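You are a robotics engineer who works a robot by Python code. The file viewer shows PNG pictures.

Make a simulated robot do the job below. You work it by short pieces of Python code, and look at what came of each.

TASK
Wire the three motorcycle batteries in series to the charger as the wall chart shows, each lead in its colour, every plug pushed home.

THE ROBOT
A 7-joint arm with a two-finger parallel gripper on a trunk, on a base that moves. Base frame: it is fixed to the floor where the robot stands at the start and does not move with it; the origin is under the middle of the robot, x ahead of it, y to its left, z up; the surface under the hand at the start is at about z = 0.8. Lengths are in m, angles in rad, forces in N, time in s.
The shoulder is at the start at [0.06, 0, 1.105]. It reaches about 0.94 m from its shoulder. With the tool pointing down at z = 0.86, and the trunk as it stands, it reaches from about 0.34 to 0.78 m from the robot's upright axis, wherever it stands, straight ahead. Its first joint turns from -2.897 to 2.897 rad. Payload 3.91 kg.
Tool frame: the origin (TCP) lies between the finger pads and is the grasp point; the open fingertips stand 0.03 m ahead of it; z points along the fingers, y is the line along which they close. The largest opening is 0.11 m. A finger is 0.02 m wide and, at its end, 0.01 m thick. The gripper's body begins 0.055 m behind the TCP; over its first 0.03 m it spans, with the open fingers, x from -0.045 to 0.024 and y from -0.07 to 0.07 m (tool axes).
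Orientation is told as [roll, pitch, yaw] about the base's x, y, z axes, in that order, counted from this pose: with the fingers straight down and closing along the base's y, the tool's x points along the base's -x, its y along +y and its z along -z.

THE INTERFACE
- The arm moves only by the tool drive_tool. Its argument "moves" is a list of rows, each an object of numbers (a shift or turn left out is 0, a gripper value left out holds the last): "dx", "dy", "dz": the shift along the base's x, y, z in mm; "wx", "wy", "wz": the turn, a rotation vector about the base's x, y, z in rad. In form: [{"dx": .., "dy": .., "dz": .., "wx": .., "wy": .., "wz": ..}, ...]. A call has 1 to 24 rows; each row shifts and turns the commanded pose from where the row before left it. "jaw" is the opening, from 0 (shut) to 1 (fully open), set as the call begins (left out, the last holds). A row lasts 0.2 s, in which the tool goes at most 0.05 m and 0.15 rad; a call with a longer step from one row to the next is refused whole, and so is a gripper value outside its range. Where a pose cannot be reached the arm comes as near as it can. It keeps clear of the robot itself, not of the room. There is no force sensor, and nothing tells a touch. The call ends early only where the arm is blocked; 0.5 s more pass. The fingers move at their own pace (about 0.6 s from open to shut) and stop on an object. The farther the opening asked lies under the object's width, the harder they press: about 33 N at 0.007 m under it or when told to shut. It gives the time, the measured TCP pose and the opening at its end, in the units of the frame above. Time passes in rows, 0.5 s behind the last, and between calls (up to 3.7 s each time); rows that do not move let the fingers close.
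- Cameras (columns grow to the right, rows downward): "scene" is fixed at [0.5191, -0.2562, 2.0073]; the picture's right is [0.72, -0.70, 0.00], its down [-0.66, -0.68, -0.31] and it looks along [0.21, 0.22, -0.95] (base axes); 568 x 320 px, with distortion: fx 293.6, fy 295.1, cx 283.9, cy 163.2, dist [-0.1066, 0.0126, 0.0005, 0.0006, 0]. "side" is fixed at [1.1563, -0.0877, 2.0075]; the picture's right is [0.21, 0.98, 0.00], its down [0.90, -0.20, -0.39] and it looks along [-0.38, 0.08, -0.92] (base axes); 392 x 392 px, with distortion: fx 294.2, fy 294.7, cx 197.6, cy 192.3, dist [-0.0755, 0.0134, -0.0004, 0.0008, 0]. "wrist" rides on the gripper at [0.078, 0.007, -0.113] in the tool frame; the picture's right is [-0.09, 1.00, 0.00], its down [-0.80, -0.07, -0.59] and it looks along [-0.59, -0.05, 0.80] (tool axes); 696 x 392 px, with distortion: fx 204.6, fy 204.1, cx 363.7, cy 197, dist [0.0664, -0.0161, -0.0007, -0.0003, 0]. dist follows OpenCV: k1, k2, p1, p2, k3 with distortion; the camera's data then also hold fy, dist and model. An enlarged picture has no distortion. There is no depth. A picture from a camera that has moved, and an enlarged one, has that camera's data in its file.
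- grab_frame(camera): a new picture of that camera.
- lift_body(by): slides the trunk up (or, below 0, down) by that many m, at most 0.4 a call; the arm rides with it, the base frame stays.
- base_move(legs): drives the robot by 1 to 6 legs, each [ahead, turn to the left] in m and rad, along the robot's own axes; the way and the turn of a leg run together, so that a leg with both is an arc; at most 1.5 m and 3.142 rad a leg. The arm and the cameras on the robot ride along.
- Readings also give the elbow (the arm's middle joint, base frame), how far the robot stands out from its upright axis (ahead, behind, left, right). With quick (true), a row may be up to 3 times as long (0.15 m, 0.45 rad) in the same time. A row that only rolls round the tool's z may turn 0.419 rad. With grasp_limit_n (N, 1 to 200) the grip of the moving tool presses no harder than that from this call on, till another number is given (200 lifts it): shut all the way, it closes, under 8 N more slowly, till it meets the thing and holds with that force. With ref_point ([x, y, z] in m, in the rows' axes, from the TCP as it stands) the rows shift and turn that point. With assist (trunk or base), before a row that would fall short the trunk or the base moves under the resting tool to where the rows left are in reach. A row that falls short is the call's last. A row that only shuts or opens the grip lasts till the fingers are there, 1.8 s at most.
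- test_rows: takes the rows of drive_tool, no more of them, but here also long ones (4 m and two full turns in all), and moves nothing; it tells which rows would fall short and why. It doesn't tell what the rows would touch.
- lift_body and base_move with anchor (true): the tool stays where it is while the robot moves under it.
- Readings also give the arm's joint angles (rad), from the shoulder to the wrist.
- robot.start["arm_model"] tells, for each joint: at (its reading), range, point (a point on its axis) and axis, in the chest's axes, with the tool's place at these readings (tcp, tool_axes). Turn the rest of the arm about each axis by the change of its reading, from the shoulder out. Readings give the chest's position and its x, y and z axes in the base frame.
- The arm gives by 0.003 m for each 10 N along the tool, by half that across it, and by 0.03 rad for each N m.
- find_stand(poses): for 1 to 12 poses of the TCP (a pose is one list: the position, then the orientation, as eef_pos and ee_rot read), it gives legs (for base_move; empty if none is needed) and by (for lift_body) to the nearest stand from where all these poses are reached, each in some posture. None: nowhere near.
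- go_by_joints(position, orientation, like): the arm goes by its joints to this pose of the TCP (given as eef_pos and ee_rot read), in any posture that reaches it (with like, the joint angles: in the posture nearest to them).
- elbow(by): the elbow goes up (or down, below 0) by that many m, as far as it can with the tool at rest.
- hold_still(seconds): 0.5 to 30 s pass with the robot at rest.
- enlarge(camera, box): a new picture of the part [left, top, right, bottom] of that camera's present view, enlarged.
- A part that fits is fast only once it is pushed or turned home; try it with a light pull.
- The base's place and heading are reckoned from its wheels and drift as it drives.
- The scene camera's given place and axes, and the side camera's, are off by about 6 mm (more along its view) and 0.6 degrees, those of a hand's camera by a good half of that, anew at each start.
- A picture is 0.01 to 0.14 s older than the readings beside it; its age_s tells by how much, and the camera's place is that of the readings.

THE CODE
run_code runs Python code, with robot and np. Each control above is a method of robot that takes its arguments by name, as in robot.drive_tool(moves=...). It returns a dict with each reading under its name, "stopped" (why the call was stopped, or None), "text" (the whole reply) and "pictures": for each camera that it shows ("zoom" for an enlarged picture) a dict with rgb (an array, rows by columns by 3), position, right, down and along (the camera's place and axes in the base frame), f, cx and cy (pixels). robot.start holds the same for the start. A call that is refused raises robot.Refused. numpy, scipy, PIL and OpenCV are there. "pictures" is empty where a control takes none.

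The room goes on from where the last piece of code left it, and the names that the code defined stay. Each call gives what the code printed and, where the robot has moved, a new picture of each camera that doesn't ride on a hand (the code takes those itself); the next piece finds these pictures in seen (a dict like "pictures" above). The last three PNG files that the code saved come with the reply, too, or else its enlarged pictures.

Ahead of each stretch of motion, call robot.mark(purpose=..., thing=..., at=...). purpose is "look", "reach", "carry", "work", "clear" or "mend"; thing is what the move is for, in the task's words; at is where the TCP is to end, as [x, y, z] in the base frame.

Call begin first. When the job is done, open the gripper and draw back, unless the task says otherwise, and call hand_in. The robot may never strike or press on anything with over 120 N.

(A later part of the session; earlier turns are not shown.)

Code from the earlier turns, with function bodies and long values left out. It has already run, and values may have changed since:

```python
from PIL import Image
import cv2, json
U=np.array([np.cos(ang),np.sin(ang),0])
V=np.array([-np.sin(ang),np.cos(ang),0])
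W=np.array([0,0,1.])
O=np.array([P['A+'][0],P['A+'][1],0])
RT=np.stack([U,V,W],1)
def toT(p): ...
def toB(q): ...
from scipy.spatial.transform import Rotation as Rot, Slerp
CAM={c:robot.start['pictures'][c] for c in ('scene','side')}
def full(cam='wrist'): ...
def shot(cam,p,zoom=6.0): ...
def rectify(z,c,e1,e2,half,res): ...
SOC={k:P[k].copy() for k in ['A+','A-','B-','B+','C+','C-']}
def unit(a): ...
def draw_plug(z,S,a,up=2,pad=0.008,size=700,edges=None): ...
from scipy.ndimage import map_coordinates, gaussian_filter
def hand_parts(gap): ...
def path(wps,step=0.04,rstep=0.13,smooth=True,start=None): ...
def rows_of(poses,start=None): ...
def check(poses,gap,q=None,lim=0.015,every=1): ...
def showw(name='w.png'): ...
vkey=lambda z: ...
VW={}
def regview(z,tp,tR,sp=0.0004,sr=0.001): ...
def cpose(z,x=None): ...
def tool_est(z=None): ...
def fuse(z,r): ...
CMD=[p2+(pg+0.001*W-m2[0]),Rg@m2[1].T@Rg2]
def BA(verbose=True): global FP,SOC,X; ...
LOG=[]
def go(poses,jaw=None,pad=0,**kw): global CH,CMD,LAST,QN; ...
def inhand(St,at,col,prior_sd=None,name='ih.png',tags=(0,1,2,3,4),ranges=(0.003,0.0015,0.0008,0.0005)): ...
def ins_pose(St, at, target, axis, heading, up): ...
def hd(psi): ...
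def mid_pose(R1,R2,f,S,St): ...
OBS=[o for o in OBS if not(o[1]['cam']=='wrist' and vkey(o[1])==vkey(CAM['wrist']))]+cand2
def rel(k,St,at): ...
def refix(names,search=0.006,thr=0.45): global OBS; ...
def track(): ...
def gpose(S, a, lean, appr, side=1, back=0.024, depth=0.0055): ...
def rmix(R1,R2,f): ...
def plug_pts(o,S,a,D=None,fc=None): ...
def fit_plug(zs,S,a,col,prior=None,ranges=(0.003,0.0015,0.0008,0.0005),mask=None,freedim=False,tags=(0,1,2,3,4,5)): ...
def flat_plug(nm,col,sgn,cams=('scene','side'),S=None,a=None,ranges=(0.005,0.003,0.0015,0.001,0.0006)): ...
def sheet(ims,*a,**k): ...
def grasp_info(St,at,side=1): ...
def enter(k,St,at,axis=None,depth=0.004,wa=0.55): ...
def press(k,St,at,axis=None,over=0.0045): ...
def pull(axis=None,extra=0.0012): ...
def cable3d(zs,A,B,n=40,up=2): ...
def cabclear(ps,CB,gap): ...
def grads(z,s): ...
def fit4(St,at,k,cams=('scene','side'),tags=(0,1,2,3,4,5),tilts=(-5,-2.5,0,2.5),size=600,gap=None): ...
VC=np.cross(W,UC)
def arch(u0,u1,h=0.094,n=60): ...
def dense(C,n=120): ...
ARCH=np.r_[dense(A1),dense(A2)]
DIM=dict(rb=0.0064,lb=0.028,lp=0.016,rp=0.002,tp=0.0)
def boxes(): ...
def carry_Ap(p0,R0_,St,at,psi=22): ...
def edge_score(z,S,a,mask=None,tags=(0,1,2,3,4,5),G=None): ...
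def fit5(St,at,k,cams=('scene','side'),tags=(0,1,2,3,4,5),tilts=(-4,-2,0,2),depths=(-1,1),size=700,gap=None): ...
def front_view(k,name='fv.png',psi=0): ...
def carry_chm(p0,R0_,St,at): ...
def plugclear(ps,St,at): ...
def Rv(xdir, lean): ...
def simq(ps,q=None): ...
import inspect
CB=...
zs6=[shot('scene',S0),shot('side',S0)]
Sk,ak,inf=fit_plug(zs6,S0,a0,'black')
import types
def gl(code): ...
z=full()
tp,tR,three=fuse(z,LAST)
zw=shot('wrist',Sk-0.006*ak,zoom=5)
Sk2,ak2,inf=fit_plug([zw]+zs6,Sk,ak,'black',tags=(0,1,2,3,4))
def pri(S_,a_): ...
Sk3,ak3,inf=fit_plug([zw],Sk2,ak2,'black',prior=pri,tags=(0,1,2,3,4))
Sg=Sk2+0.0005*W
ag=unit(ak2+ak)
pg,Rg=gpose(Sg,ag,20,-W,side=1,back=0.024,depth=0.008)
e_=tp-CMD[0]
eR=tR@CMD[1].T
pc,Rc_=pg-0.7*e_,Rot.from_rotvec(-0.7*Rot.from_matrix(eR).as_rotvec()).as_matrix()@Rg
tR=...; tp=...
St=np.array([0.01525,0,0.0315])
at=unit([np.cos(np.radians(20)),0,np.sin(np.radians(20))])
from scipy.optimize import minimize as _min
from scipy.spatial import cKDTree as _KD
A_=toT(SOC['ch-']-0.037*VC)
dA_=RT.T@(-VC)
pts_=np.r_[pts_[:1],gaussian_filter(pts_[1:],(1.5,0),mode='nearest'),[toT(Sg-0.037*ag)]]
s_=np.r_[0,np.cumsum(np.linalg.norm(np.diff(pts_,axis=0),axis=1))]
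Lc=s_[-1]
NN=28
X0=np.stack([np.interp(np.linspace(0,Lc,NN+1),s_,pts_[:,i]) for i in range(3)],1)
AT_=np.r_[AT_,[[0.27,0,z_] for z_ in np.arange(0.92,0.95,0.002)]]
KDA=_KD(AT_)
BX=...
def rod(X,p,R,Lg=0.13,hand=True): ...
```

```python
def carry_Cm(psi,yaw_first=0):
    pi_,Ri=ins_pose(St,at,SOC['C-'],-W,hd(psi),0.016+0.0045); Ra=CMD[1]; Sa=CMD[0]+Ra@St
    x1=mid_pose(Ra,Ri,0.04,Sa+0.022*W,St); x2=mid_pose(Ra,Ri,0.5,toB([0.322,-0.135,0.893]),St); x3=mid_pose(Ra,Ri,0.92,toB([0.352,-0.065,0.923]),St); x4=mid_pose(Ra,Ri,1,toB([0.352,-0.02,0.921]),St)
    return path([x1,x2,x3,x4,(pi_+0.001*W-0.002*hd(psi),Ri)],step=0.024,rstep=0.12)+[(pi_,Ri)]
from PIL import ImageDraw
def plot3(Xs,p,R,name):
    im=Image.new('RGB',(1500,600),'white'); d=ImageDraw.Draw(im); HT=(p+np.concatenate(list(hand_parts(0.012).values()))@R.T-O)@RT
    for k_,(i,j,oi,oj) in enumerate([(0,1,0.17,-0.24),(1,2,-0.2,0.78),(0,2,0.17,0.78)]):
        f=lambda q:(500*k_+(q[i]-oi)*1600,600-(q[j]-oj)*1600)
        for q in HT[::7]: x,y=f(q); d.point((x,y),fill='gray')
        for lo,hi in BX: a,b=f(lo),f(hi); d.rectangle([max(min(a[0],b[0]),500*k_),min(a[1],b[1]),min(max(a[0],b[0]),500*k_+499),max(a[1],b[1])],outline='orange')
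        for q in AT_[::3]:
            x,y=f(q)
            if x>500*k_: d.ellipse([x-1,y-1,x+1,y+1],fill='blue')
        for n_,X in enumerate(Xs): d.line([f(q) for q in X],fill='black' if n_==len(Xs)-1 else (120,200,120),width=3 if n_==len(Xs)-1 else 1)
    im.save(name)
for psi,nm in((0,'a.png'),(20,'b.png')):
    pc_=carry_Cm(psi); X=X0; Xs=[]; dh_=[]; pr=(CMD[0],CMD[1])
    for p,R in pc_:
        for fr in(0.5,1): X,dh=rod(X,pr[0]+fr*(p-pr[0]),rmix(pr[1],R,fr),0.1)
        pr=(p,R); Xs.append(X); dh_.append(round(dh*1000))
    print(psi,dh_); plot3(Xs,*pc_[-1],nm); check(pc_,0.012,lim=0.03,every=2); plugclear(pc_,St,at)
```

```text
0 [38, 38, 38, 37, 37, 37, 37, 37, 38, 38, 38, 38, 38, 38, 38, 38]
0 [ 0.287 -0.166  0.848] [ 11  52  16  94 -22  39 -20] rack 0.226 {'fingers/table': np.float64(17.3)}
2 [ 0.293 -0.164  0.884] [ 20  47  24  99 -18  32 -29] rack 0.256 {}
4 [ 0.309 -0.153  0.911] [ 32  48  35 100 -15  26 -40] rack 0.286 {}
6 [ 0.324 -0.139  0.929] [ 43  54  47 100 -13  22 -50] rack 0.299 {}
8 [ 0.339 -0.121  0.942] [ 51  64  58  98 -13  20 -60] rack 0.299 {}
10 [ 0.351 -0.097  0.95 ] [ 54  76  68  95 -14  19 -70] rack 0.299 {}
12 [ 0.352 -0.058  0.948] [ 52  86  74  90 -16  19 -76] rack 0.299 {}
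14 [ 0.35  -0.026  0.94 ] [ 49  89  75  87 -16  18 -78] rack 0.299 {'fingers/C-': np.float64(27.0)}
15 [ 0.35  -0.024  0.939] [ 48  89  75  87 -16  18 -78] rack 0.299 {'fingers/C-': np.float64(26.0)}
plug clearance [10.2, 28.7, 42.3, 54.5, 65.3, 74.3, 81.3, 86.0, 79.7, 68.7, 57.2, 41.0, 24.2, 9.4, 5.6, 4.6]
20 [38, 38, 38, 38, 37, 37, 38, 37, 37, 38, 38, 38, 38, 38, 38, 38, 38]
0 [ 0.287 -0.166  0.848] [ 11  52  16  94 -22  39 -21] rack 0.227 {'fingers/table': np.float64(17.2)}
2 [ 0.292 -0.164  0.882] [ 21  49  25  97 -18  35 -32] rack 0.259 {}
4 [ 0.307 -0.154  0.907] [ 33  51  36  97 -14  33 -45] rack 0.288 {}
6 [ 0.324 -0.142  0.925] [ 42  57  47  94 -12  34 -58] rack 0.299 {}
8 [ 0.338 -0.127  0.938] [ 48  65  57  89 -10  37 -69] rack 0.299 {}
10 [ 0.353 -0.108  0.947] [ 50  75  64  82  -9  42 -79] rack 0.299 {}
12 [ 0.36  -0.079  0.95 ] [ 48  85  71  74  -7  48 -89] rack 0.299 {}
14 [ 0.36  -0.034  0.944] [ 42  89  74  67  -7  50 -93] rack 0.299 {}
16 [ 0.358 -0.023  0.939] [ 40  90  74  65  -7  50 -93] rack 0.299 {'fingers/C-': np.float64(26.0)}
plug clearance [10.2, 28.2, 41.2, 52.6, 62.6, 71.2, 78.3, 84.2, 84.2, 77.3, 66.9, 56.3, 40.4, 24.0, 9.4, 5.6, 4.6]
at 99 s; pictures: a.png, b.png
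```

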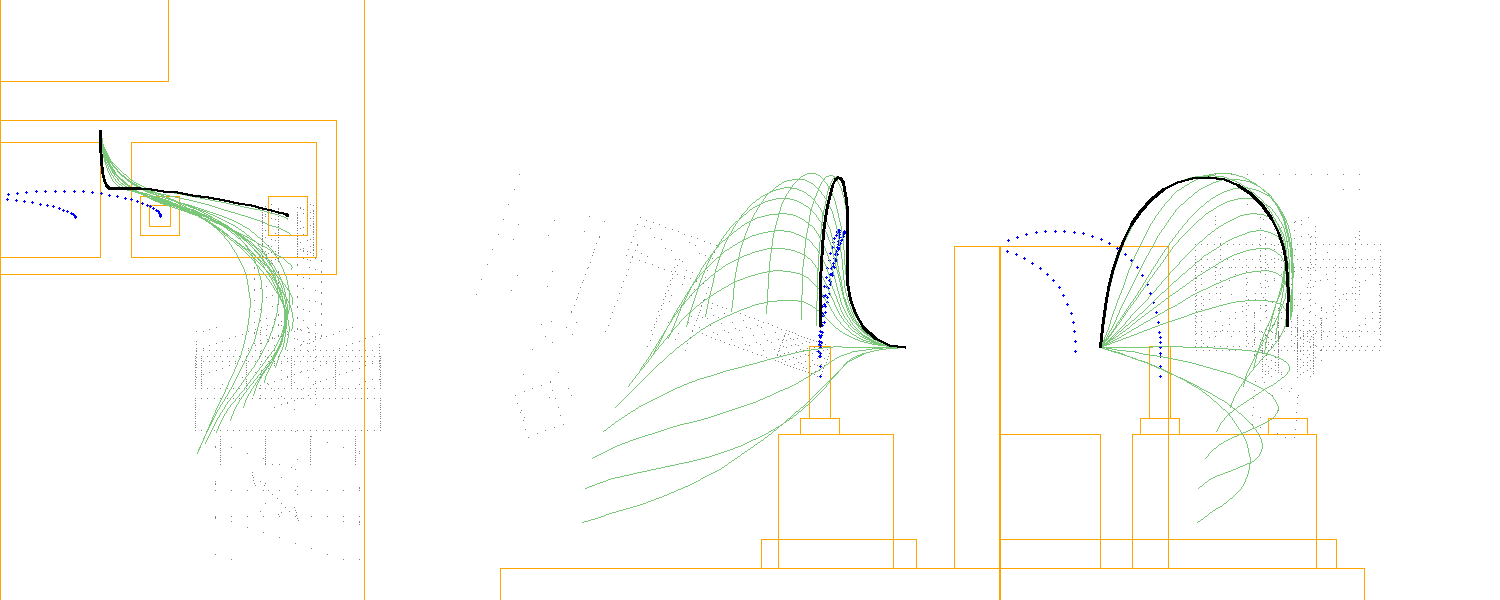

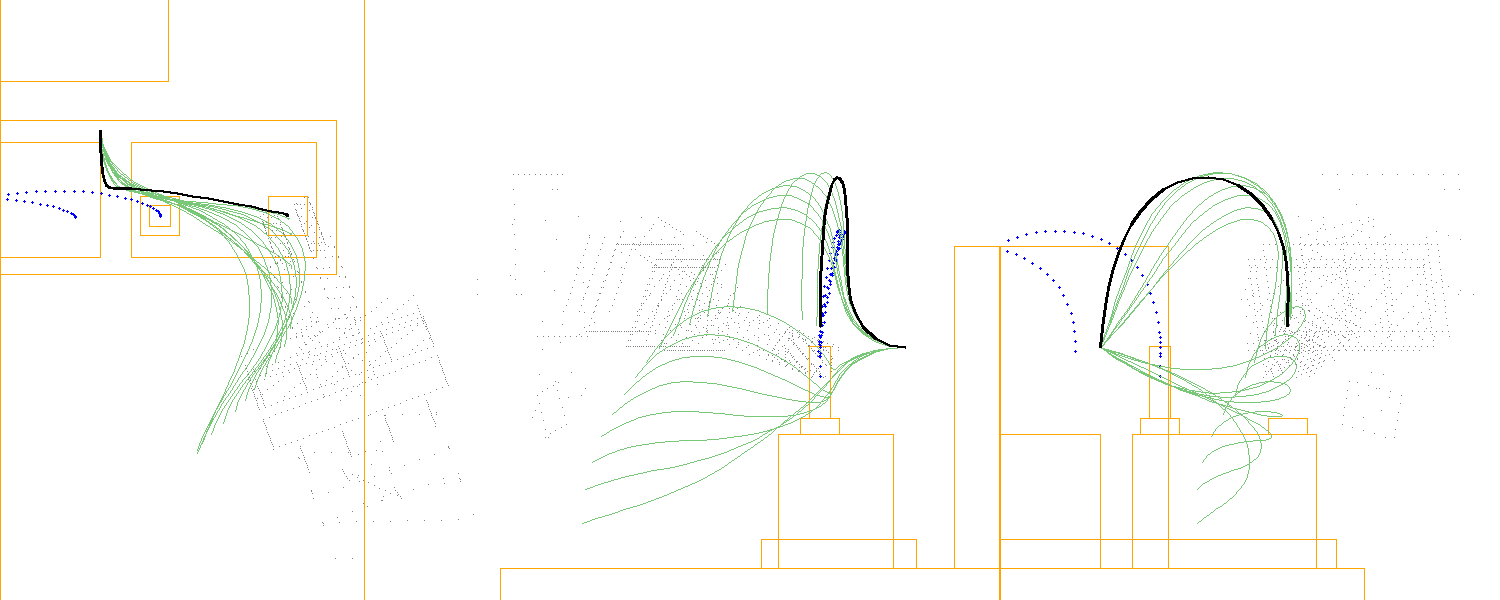

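```python
PSI=10
pc_=carry_Cm(PSI); check(pc_,0.012,lim=0.025,every=3)
tr=robot.test_rows(moves=rows_of(pc_)); print(tr['text'][:400])
robot.mark(purpose='carry',thing='black plug to battery C minus',at=[float(x) for x in pc_[-1][0]])
r=go(pc_)
rel('C-',St,at)
refix(['C-'],thr=0.5)
rel('C-',St,at)
showw()
St3,at3=fit5(St,at,'C-',cams=('side','scene'),tilts=(-3,-1,1))
```

```text
0 [ 0.287 -0.166  0.848] [ 11  52  16  94 -22  39 -21] rack 0.226 {'fingers/table': np.float64(17.6)}
3 [ 0.3   -0.159  0.898] [ 28  48  31  99 -16  31 -37] rack 0.275 {}
6 [ 0.326 -0.139  0.929] [ 43  56  48  97 -12  28 -56] rack 0.299 {}
9 [ 0.349 -0.111  0.946] [ 52  72  64  90 -11  30 -72] rack 0.299 {}
12 [ 0.356 -0.058  0.948] [ 50  87  74  81 -11  34 -85] rack 0.299 {}
15 [ 0.354 -0.024  0.939] [ 45  90  75  77 -11  34 -87] rack 0.299 {}
every row is in reach
t 102.0 tcp [ 0.3553 -0.0227  0.9378] err mm [ 1.16  1.29 -1.14] rot mrad [ 2.9 -0.1  1.2] gap 0.0115 q [ 45  90  75  77 -11  34 -87] rack 0.299 chest z 1.1038
tip - socket (u,v,z mm) [1.14 1.4  3.43] shoulder [ 1.14  1.35 19.43] axis [ 0.0001  0.0029 -1.    ]
Traceback (most recent call last):
  File "code9", line 61, in see_sockets
    z=shot(cam,SOC[k])
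  File "code9", line 23, in shot
    u,v=proj(cor(CAM[cam]),p); w,h=SZ[cam]; hw,hh=w/zoom/2,h/zoom/2
             ~~~^^^^^^^^^^
  File "code9", line 14, in cor
    p,R=cpose(z,x); d=dict(z); d.update(position=p,right=R[:,0],down=R[:,1],along=R[:,2]); return d
        ~~~~~^^^^^
  File "code22", line 9, in cpose
    x=X[z['cam']]+voff(z) if x is None else x
      ~^^^^^^^^^^
IndexError: only integers, slices (`:`), ellipsis (`...`), numpy.newaxis (`None`) and integer or boolean arrays are valid indices
at 102 s; pictures: scene, side
```

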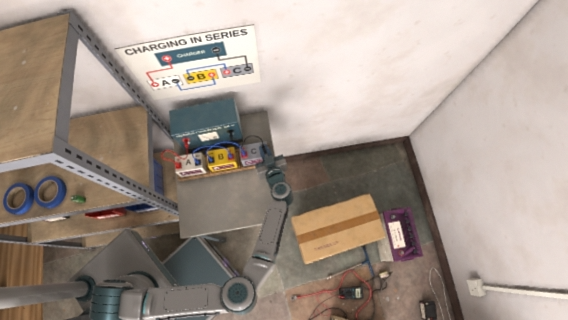

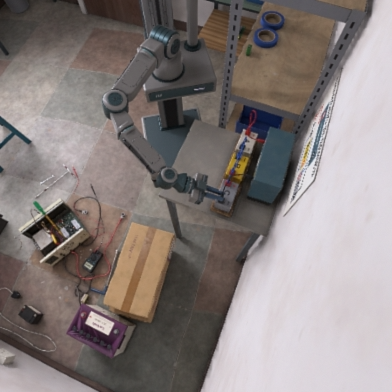

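```python
mine=['X','X0','Xs','NN','Lc','A_','dA_','BX','AT_','KDA','PSI','tr','Sg','ag','pr','p','R','pc','Rc_','e_','eR','z','zw','three','fr','dh','nm','Lg','s_','pts_','pri','rod','Sti','ati','gl','dis','u_','n_','f_','S_','a_','mine']
for n_,f_ in list(globals().items()):
    if isinstance(f_,types.FunctionType) and f_.__globals__ is globals():
        u_=gl(f_.__code__)&set(mine)
        if u_: print(n_,u_)
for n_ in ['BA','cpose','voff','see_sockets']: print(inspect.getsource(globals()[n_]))
print(len(OBS))
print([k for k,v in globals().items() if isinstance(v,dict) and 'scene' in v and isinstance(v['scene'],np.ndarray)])
```

```text
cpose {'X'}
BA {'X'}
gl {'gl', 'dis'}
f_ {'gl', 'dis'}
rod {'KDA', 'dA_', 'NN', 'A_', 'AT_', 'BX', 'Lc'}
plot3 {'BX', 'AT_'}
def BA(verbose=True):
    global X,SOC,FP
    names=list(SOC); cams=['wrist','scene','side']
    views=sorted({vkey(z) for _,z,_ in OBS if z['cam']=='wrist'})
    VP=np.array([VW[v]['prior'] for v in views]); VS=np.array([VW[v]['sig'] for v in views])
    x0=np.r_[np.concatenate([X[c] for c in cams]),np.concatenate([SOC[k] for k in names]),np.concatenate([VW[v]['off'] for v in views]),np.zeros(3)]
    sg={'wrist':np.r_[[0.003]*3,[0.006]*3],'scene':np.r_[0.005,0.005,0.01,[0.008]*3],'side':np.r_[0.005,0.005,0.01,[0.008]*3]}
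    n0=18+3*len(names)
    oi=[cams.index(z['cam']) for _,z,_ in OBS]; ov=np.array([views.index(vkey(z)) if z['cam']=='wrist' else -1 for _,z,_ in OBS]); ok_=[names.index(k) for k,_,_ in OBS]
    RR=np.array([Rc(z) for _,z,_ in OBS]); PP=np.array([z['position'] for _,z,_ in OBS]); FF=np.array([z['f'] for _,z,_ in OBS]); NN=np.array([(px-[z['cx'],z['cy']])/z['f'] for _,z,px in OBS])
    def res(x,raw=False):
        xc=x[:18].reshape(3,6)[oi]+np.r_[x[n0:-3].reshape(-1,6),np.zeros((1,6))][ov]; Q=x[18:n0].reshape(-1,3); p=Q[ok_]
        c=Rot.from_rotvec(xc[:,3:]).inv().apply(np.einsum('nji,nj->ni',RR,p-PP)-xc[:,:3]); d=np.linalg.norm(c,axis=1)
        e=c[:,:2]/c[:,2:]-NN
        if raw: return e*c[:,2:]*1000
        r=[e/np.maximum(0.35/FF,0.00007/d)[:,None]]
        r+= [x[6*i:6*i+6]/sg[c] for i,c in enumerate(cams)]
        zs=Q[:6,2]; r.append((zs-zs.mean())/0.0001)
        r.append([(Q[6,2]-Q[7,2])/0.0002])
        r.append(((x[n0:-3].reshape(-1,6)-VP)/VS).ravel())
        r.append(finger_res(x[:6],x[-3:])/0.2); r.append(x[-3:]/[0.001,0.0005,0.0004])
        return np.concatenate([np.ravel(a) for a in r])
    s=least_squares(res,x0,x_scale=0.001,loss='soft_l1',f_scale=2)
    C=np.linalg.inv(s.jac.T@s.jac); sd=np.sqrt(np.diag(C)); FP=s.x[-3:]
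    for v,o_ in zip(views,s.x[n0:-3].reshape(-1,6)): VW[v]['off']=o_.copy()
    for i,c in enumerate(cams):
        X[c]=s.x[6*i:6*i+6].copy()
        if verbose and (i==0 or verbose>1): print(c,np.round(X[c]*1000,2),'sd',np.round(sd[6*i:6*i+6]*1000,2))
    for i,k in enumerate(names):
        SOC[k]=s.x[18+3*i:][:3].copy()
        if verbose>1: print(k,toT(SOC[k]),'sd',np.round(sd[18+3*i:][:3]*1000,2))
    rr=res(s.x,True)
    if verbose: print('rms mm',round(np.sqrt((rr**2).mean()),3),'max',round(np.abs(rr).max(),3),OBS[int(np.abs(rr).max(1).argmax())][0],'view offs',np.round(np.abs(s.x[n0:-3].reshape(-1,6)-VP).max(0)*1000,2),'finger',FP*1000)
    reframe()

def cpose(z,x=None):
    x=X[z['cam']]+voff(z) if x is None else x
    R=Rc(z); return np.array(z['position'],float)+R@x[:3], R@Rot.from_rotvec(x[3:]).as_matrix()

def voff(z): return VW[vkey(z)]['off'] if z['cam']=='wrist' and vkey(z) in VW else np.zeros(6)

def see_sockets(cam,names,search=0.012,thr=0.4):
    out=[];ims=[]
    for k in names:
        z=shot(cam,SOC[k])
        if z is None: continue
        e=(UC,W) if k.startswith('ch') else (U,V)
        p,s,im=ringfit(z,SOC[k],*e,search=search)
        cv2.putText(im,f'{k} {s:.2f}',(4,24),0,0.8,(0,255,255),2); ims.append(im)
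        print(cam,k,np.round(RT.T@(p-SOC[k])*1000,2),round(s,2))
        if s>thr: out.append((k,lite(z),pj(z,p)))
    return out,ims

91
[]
at 102 s; pictures: none, as the robot has not moved
```

```python
SOC_old={k:v.copy() for k,v in SOC.items()}
X={c:np.zeros(6) for c in('wrist','scene','side')}
BA(False); BA(2)
print({k:np.round(RT.T@(SOC[k]-SOC_old[k])*1000,2) for k in SOC})
refix(['C-'],thr=0.5)
rel('C-',St,at)
showw()
St3,at3=fit5(St,at,'C-',cams=('side','scene'),tilts=(-3,-1,1))
```

```text
wrist [-0.55 -0.88  2.97  4.02  1.3   3.5 ] sd [0.14 0.21 0.18 0.85 0.68 0.4 ]
scene [-0.04 -1.22  1.05  3.59 -0.02 -4.32] sd [3.86 4.24 1.85 3.54 3.35 1.  ]
side [ 0.4  -0.13  0.92 -0.85 -1.08 -4.24] sd [4.3  4.1  3.31 3.42 3.63 1.86]
A+ [ 0.     -0.      0.8932] sd [0.14 0.16 0.17]
A- [0.08   0.     0.8933] sd [0.13 0.16 0.16]
B- [0.1349 0.     0.8933] sd [0.14 0.17 0.17]
B+ [0.2149 0.     0.8933] sd [0.16 0.18 0.17]
C+ [0.2699 0.     0.8933] sd [0.23 0.2  0.17]
C- [ 0.3499 -0.      0.8933] sd [0.23 0.23 0.18]
ch+ [0.0519 0.0852 0.9378] sd [0.13 0.17 0.17]
ch- [0.2318 0.0901 0.9378] sd [0.17 0.19 0.17]
rms mm 0.028 max 0.125 ch+ view offs [0.57 0.68 0.9  1.21 1.46 0.83] finger [-0.0184 -0.3136 -0.4166]
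{'A+': array([ 0., -0.,  0.]), 'A-': array([ 0., -0.,  0.]), 'B-': array([ 0., -0.,  0.]), 'B+': array([ 0., -0.,  0.]), 'C+': array([ 0., -0.,  0.]), 'C-': array([ 0., -0.,  0.]), 'ch+': array([ 0.,  0., -0.]), 'ch-': array([ 0., -0., -0.])}
wrist [-0.55 -0.88  2.97  4.02  1.3   3.5 ] sd [0.14 0.21 0.18 0.85 0.68 0.4 ]
rms mm 0.028 max 0.125 ch+ view offs [0.57 0.68 0.9  1.21 1.46 0.83] finger [-0.0184 -0.3136 -0.4166]
used []
tip - socket (u,v,z mm) [1.14 1.4  3.43] shoulder [ 1.14  1.35 19.43] axis [ 0.0001  0.0029 -1.    ]
-49.33 [15.52  0.1  30.5 ] lean 21.0 tip [1.17 0.63 3.52]
-39.3 [14.75  0.05 31.33] lean 17.1 tip [1.16 0.58 3.98]
tip - socket (u,v,z mm) [1.17 0.63 3.52] shoulder [ 1.22  0.32 19.52] axis [-0.0027  0.0194 -0.9998]
at 102 s; pictures: rings.png, w.png, z.png
```

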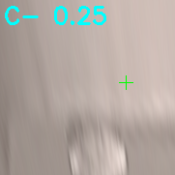

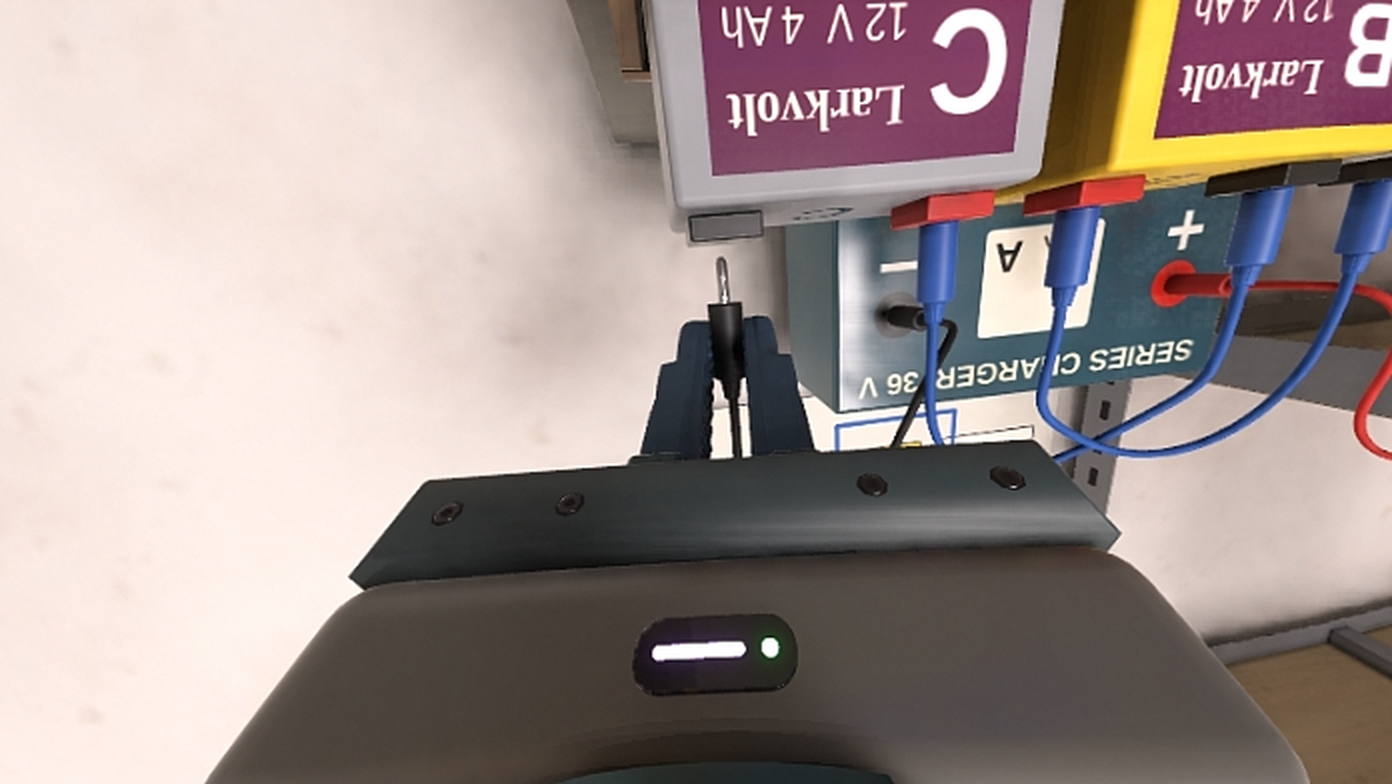

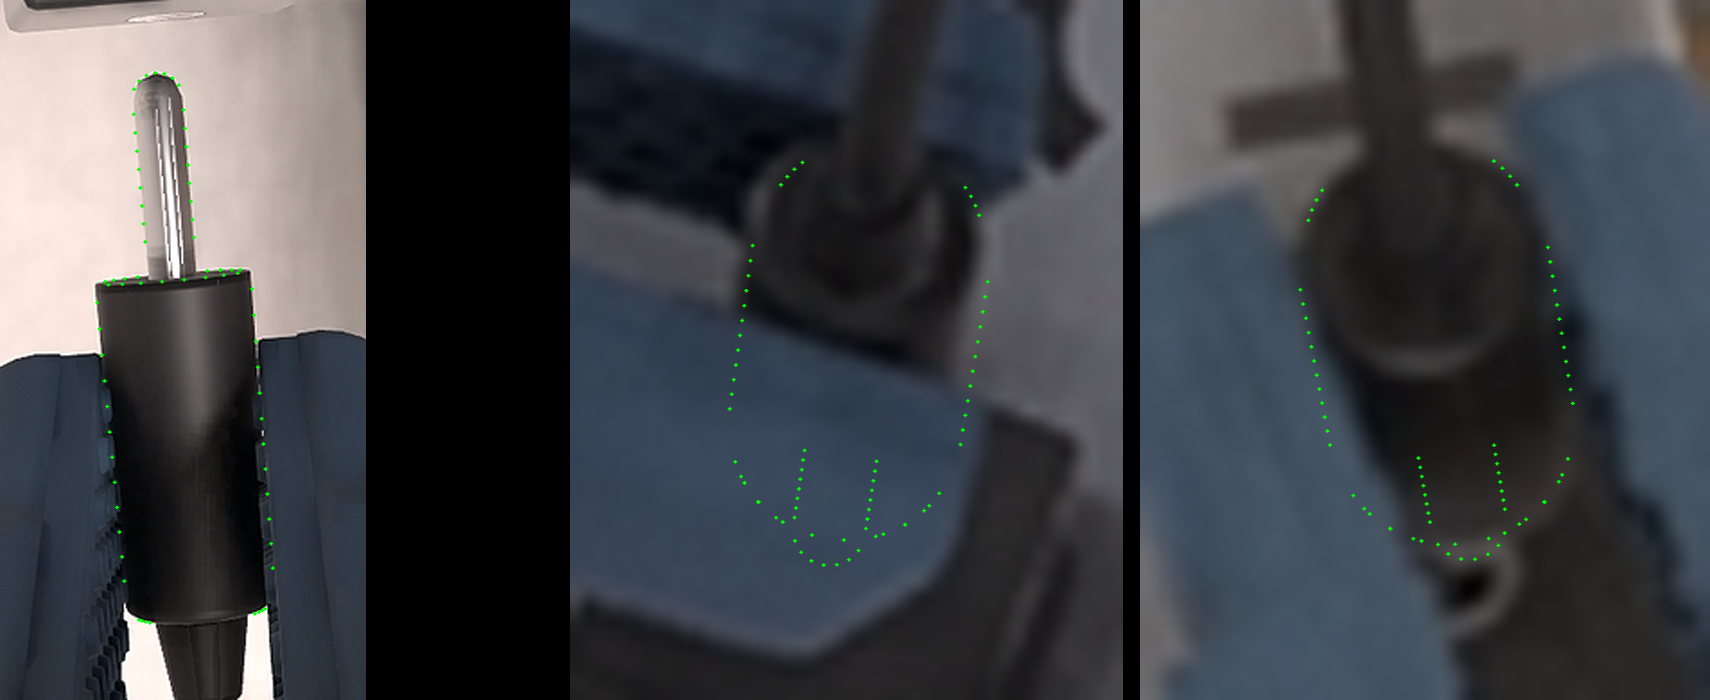

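```python
front_view('C-','fv.png',psi=PSI)
track()
tp,tR=tool_est(); S_=tp+tR@St3; a_=tR@at3
ims=[]
for cam in('side','scene'):
    z_=shot(cam,S_)
    im=rectify(z_,np.r_[SOC['C-'][:2],(S_-0.028*a_)[2]],U,V,(0.014,0.014),0.00004).copy(); im=np.clip(im.astype(float)*2.2,0,255).astype(np.uint8); h,w=im.shape[:2]
    cv2.circle(im,(w//2,h//2),int(0.0065/0.00004),(0,255,0),1); cv2.drawMarker(im,(w//2,h//2),(0,255,0)); ims.append(im)
sheet(ims,'z.png',2)
print('model tail centre',RT.T@(S_-0.028*a_-SOC['C-'])*1000)
```

```text
92.7 est-cmd [ 0.43  0.51 -0.53] [-3.5  3.2  2.7]  cam/eef/fk - est [array([-0.6, -1.8,  0.1]), array([0.8, 0.8, 0.5]), array([-0.2,  0.7, -0.5])]
93.2 est-cmd [ 0.81  2.42 -0.37] [0.1 1.2 3.1]  cam/eef/fk - est [array([ 0.4, -0.6, -0.2]), array([ 0.3, -0.1,  0.2]), array([-0.5,  0.5, -0. ])]
96.9 est-cmd [ 0.21  1.   -0.23] [3.1 2.6 3.2]  cam/eef/fk - est [array([ 0.8, -1.3,  0.9]), array([-0.2, -0.6, -0.5]), array([-0.4,  1.4, -0.3])]
97.7 est-cmd [ 0.78  0.68 -0.3 ] [ 0.9  6.  -1.4]  cam/eef/fk - est [array([ 0.6, -0.1, -0.5]), array([ 0.4, -0.2,  0.5]), array([-0.8,  0.2, -0. ])]
98.5 est-cmd [0.01 0.91 1.06] [ 0.9 -0.2  0.4]  cam/eef/fk - est [array([-0.4, -0.5,  0.4]), array([ 0.5, -0.6,  0.3]), array([-0.1,  0.8, -0.5])]
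102.0 est-cmd [ 1.16  1.29 -1.13] [ 2.9 -0.1  1.2]  cam/eef/fk - est [array([ 0.8, -0.9, -0.5]), array([-0.2,  0.3,  1.5]), array([-0.5,  0.5, -0.7])]
model tail centre [ 1.2901 -0.2226 47.5158]
at 102 s; pictures: fv.png, z.png
```

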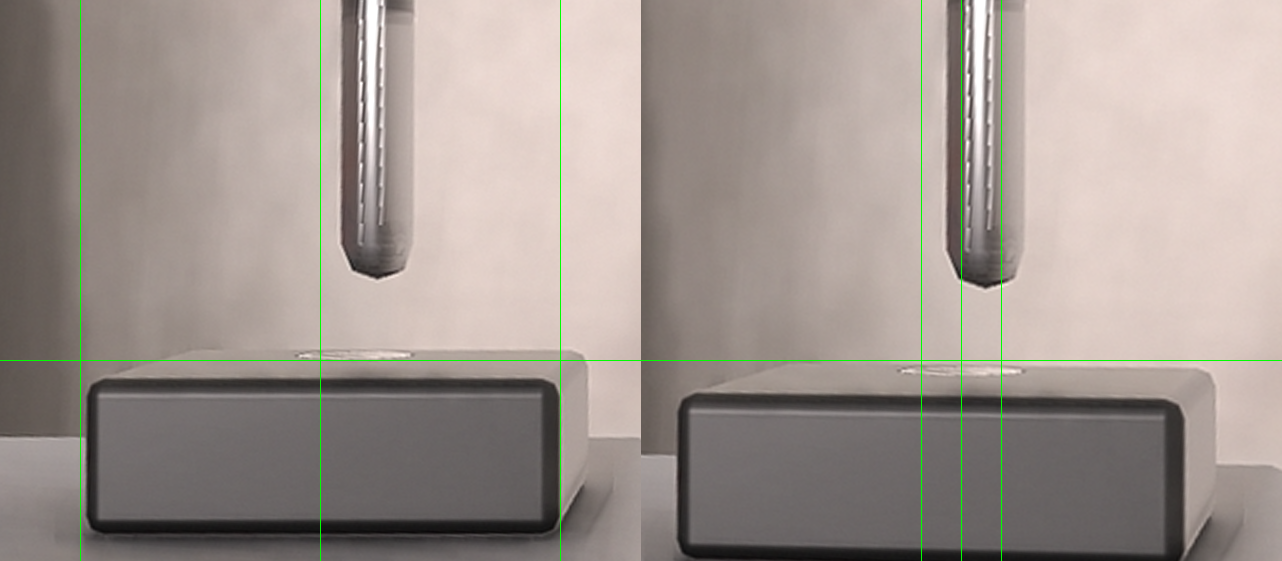

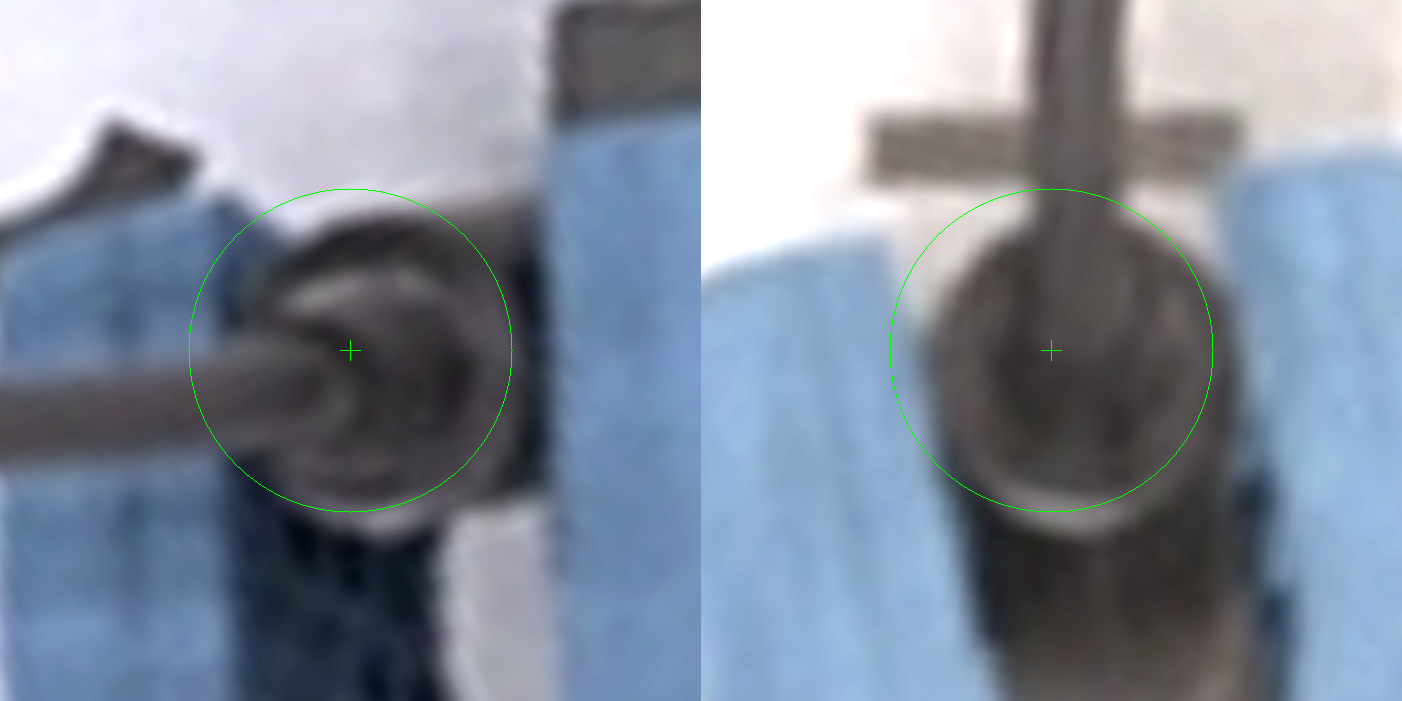

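```python
zq=shot('wrist',S_+0.002*a_,zoom=6); ims=[]
o_,_=cpose(zq); rv=unit(S_-o_); e1=unit(np.cross(rv,W)); e2=np.cross(e1,rv)
im=rectify(zq,S_,e1,e2,(0.008,0.004),0.0000125); im=(255*(im/255.)**0.6).astype(np.uint8); Image.fromarray(im).save('fv.png')
print('view angle to face (deg), model lean 21:',np.degrees(np.arcsin(-rv@a_)), 'dist',np.linalg.norm(S_-o_))
z_=shot('scene',S_); ims=[]
for zz in(S_[2]+0.00055,SOC['C-'][2]):
    im=rectify(z_,np.r_[SOC['C-'][:2],zz],U,V,(0.014,0.014),0.00004).copy(); im=np.clip(im.astype(float)*2.2,0,255).astype(np.uint8); h,w=im.shape[:2]
    cv2.circle(im,(w//2,h//2),int((0.0065 if zz>0.9 else 0.003)/0.00004),(0,255,0),1); cv2.drawMarker(im,(w//2,h//2),(0,255,0)); ims.append(im)
sheet(ims,'z.png',2); print(DIM)
```

```text
view angle to face (deg), model lean 21: 2.6588924209472493 dist 0.15356991776961756
{'rb': 0.0064, 'lb': 0.028, 'lp': 0.016, 'rp': 0.002, 'tp': 0.0}
at 102 s; pictures: fv.png, z.png
```

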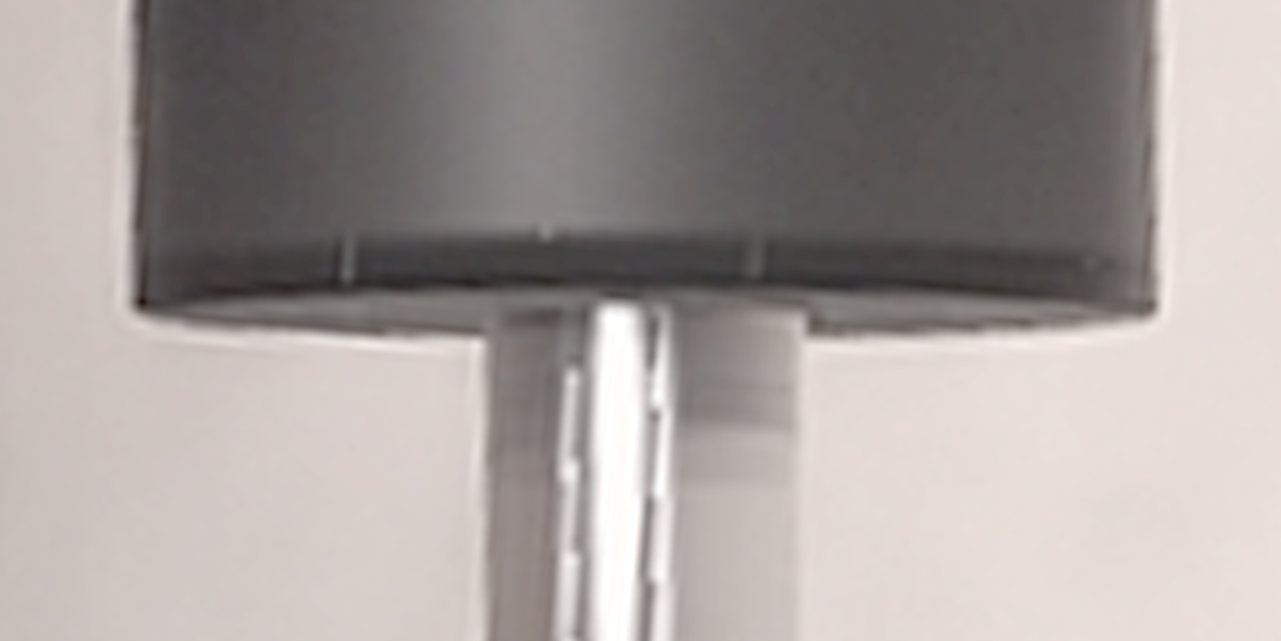

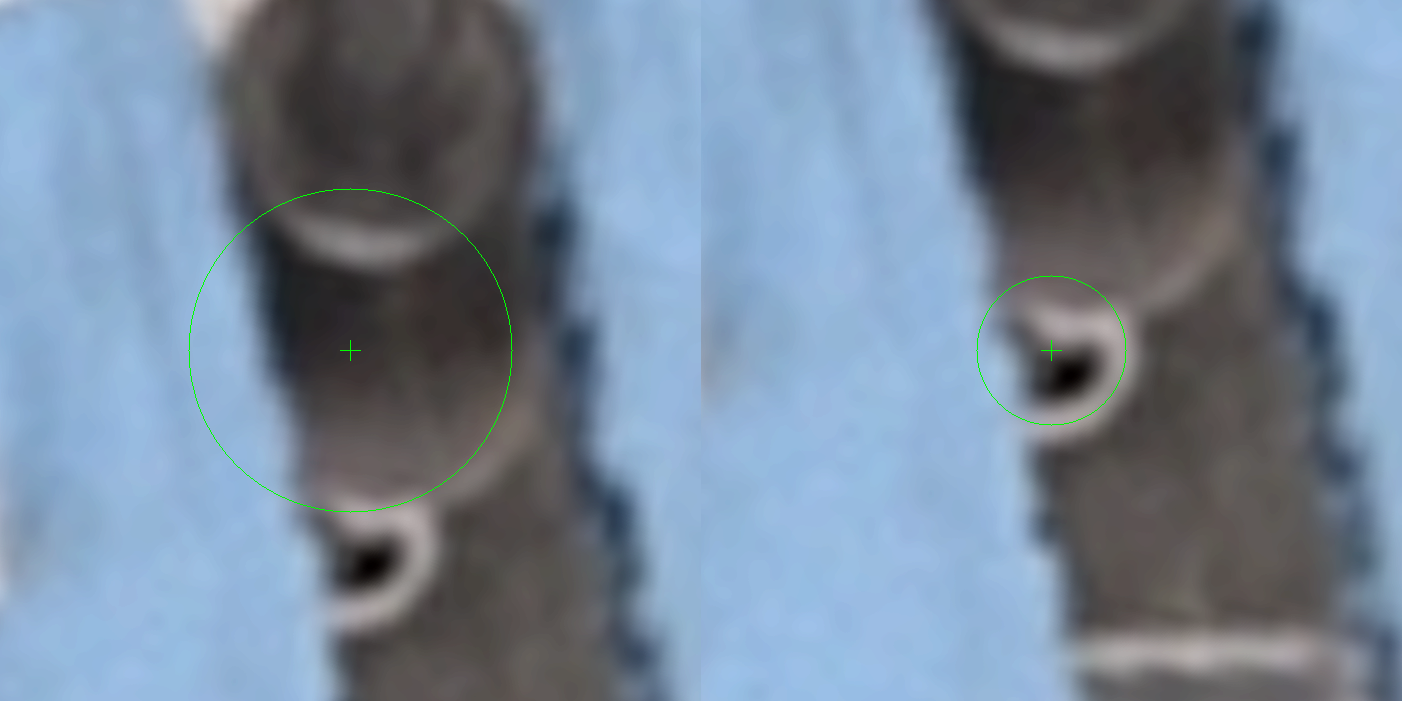

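```python
tp,tR=tool_est(); regview(CAM['wrist'],tp-0.00055*V+0.00055*W,tR)
l_=np.radians(20.8); at=unit([np.cos(l_),at3[1],np.sin(l_)]); St=St3.copy()
rel('C-',St,at)
robot.mark(purpose='work',thing='black plug into battery C minus',at=[float(x) for x in tp-0.020*W])
r=enter('C-',St,at,depth=0.003,wa=0.7)
rel('C-',St,at)
front_view('C-','fv.png',psi=PSI)
tp,tR=tool_est(); S_=tp+tR@St; a_=tR@at
sheet([draw_plug(z_,S_,a_,size=600) for z_ in (shot('wrist',S_-0.006*a_,zoom=5),shot('side',S_),shot('scene',S_))],'z.png',3)
```

```text
tip - socket (u,v,z mm) [1.18 0.04 4.07] shoulder [ 1.22 -0.23 20.07] axis [-0.0022  0.0166 -0.9999]
actual [1.1807 0.0356 4.0733] commanded [ 0.0397 -0.813   4.5944]
t 103.3 tcp [ 0.3541 -0.022   0.9308] err mm [ 0.88  1.12 -0.91] rot mrad [-1.5 -3.   2.3] gap 0.0115 q [ 45  90  74  77 -11  34 -87] rack 0.299 chest z 1.1039
tip - socket (u,v,z mm) [ 0.16  0.46 -3.96] shoulder [ 0.11  0.51 12.04] axis [ 0.0029 -0.0035 -1.    ]
at 103 s; pictures: scene, side, fv.png, z.png
```

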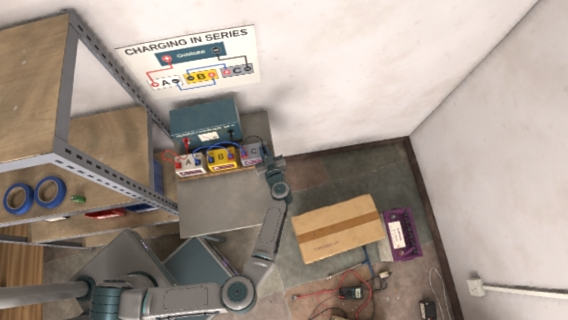

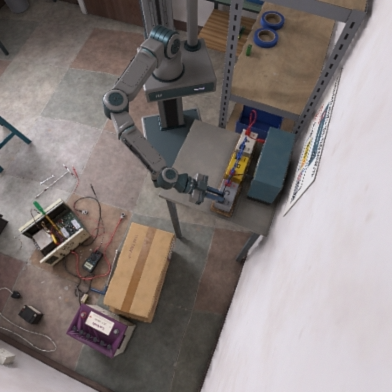

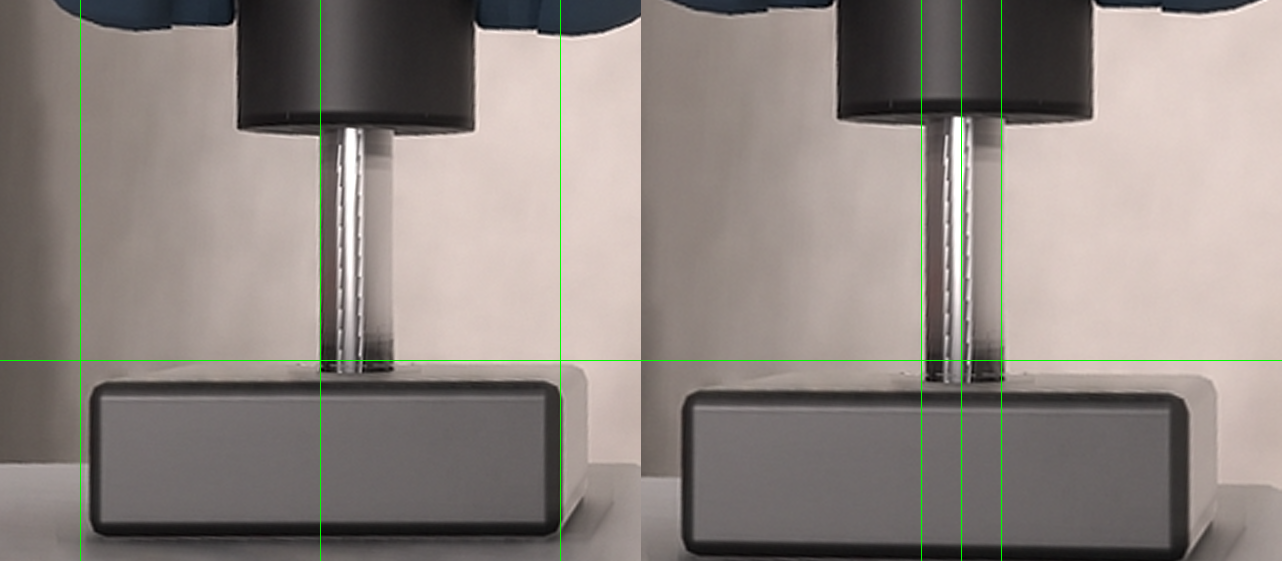

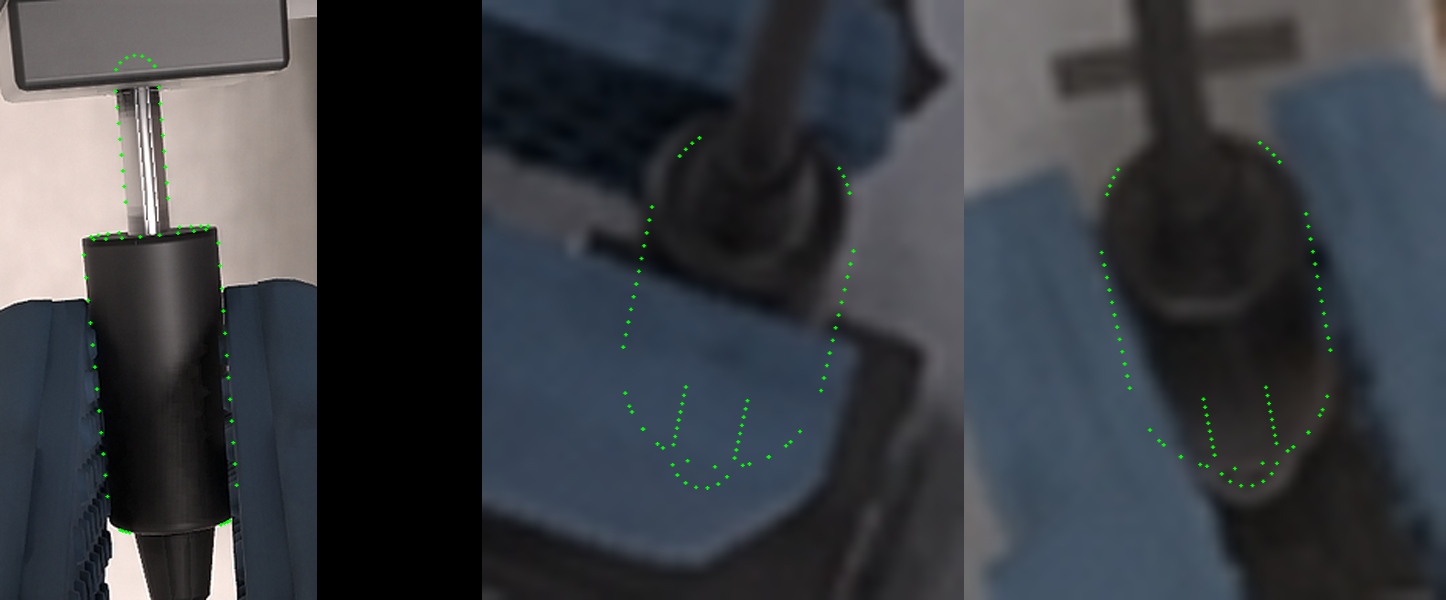

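```python
r=press('C-',St,at,over=0.0048)
rel('C-',St,at)
front_view('C-','fv.png',psi=PSI)
tp,tR=tool_est(); S_=tp+tR@St; a_=tR@at
sheet([draw_plug(z_,S_,a_,size=600) for z_ in (shot('wrist',S_-0.006*a_,zoom=5),shot('side',S_),shot('scene',S_))],'z.png',3)
```

```text
t 104.7 tcp [ 0.3545 -0.0232  0.9181] err mm [ 1.27 -0.1   4.53] rot mrad [6.7 1.2 4.3] gap 0.0115 q [ 44  92  74  76 -11  34 -88] rack 0.301 chest z 1.1056
tip - socket (u,v,z mm) [  0.32  -0.43 -16.41] shoulder [ 0.34 -0.51 -0.41] axis [-0.0012  0.0047 -1.    ]
at 105 s; pictures: scene, side, fv.png, z.png
```

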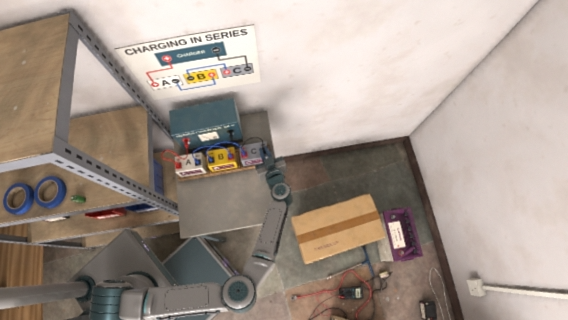

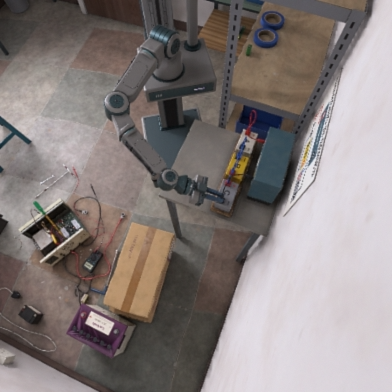

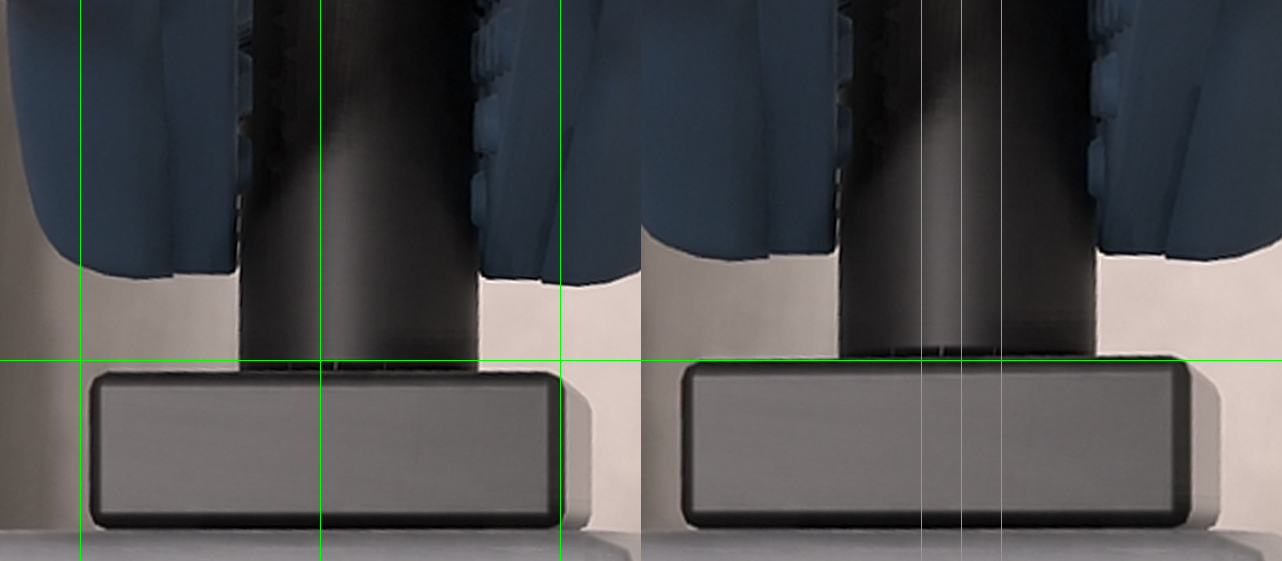

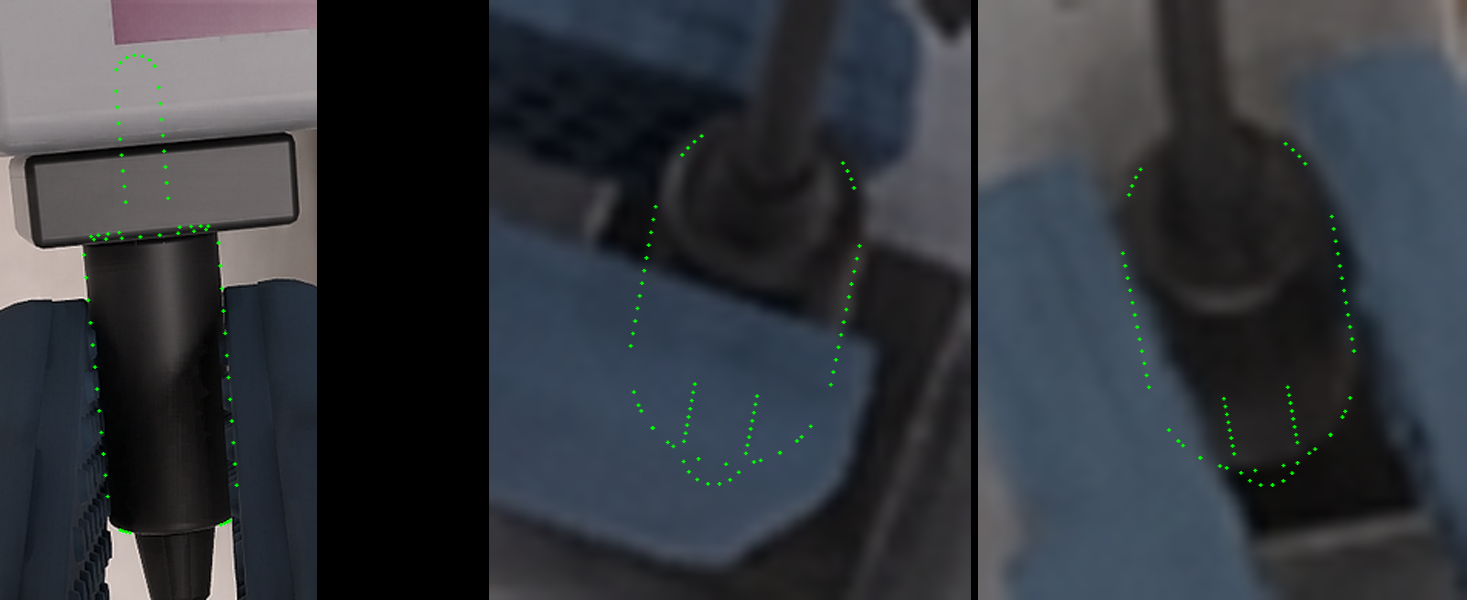

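```python
r=pull(extra=0.0018)
rel('C-',St,at)
front_view('C-','fv.png',psi=PSI)
showw()
```

```text
give mm 4.53
t 105.4 tcp [ 0.3538 -0.0224  0.9177] err mm [ 0.59  0.71 -2.26] rot mrad [-4.6 -1.4  3.6] gap 0.0115 q [ 44  91  74  76 -11  34 -87] rack 0.3 chest z 1.1037
tip - socket (u,v,z mm) [ -0.23  -0.09 -17.13] shoulder [-0.25  0.02 -1.13] axis [ 0.0013 -0.0066 -1.    ]
at 105 s; pictures: scene, side, fv.png, w.png
```

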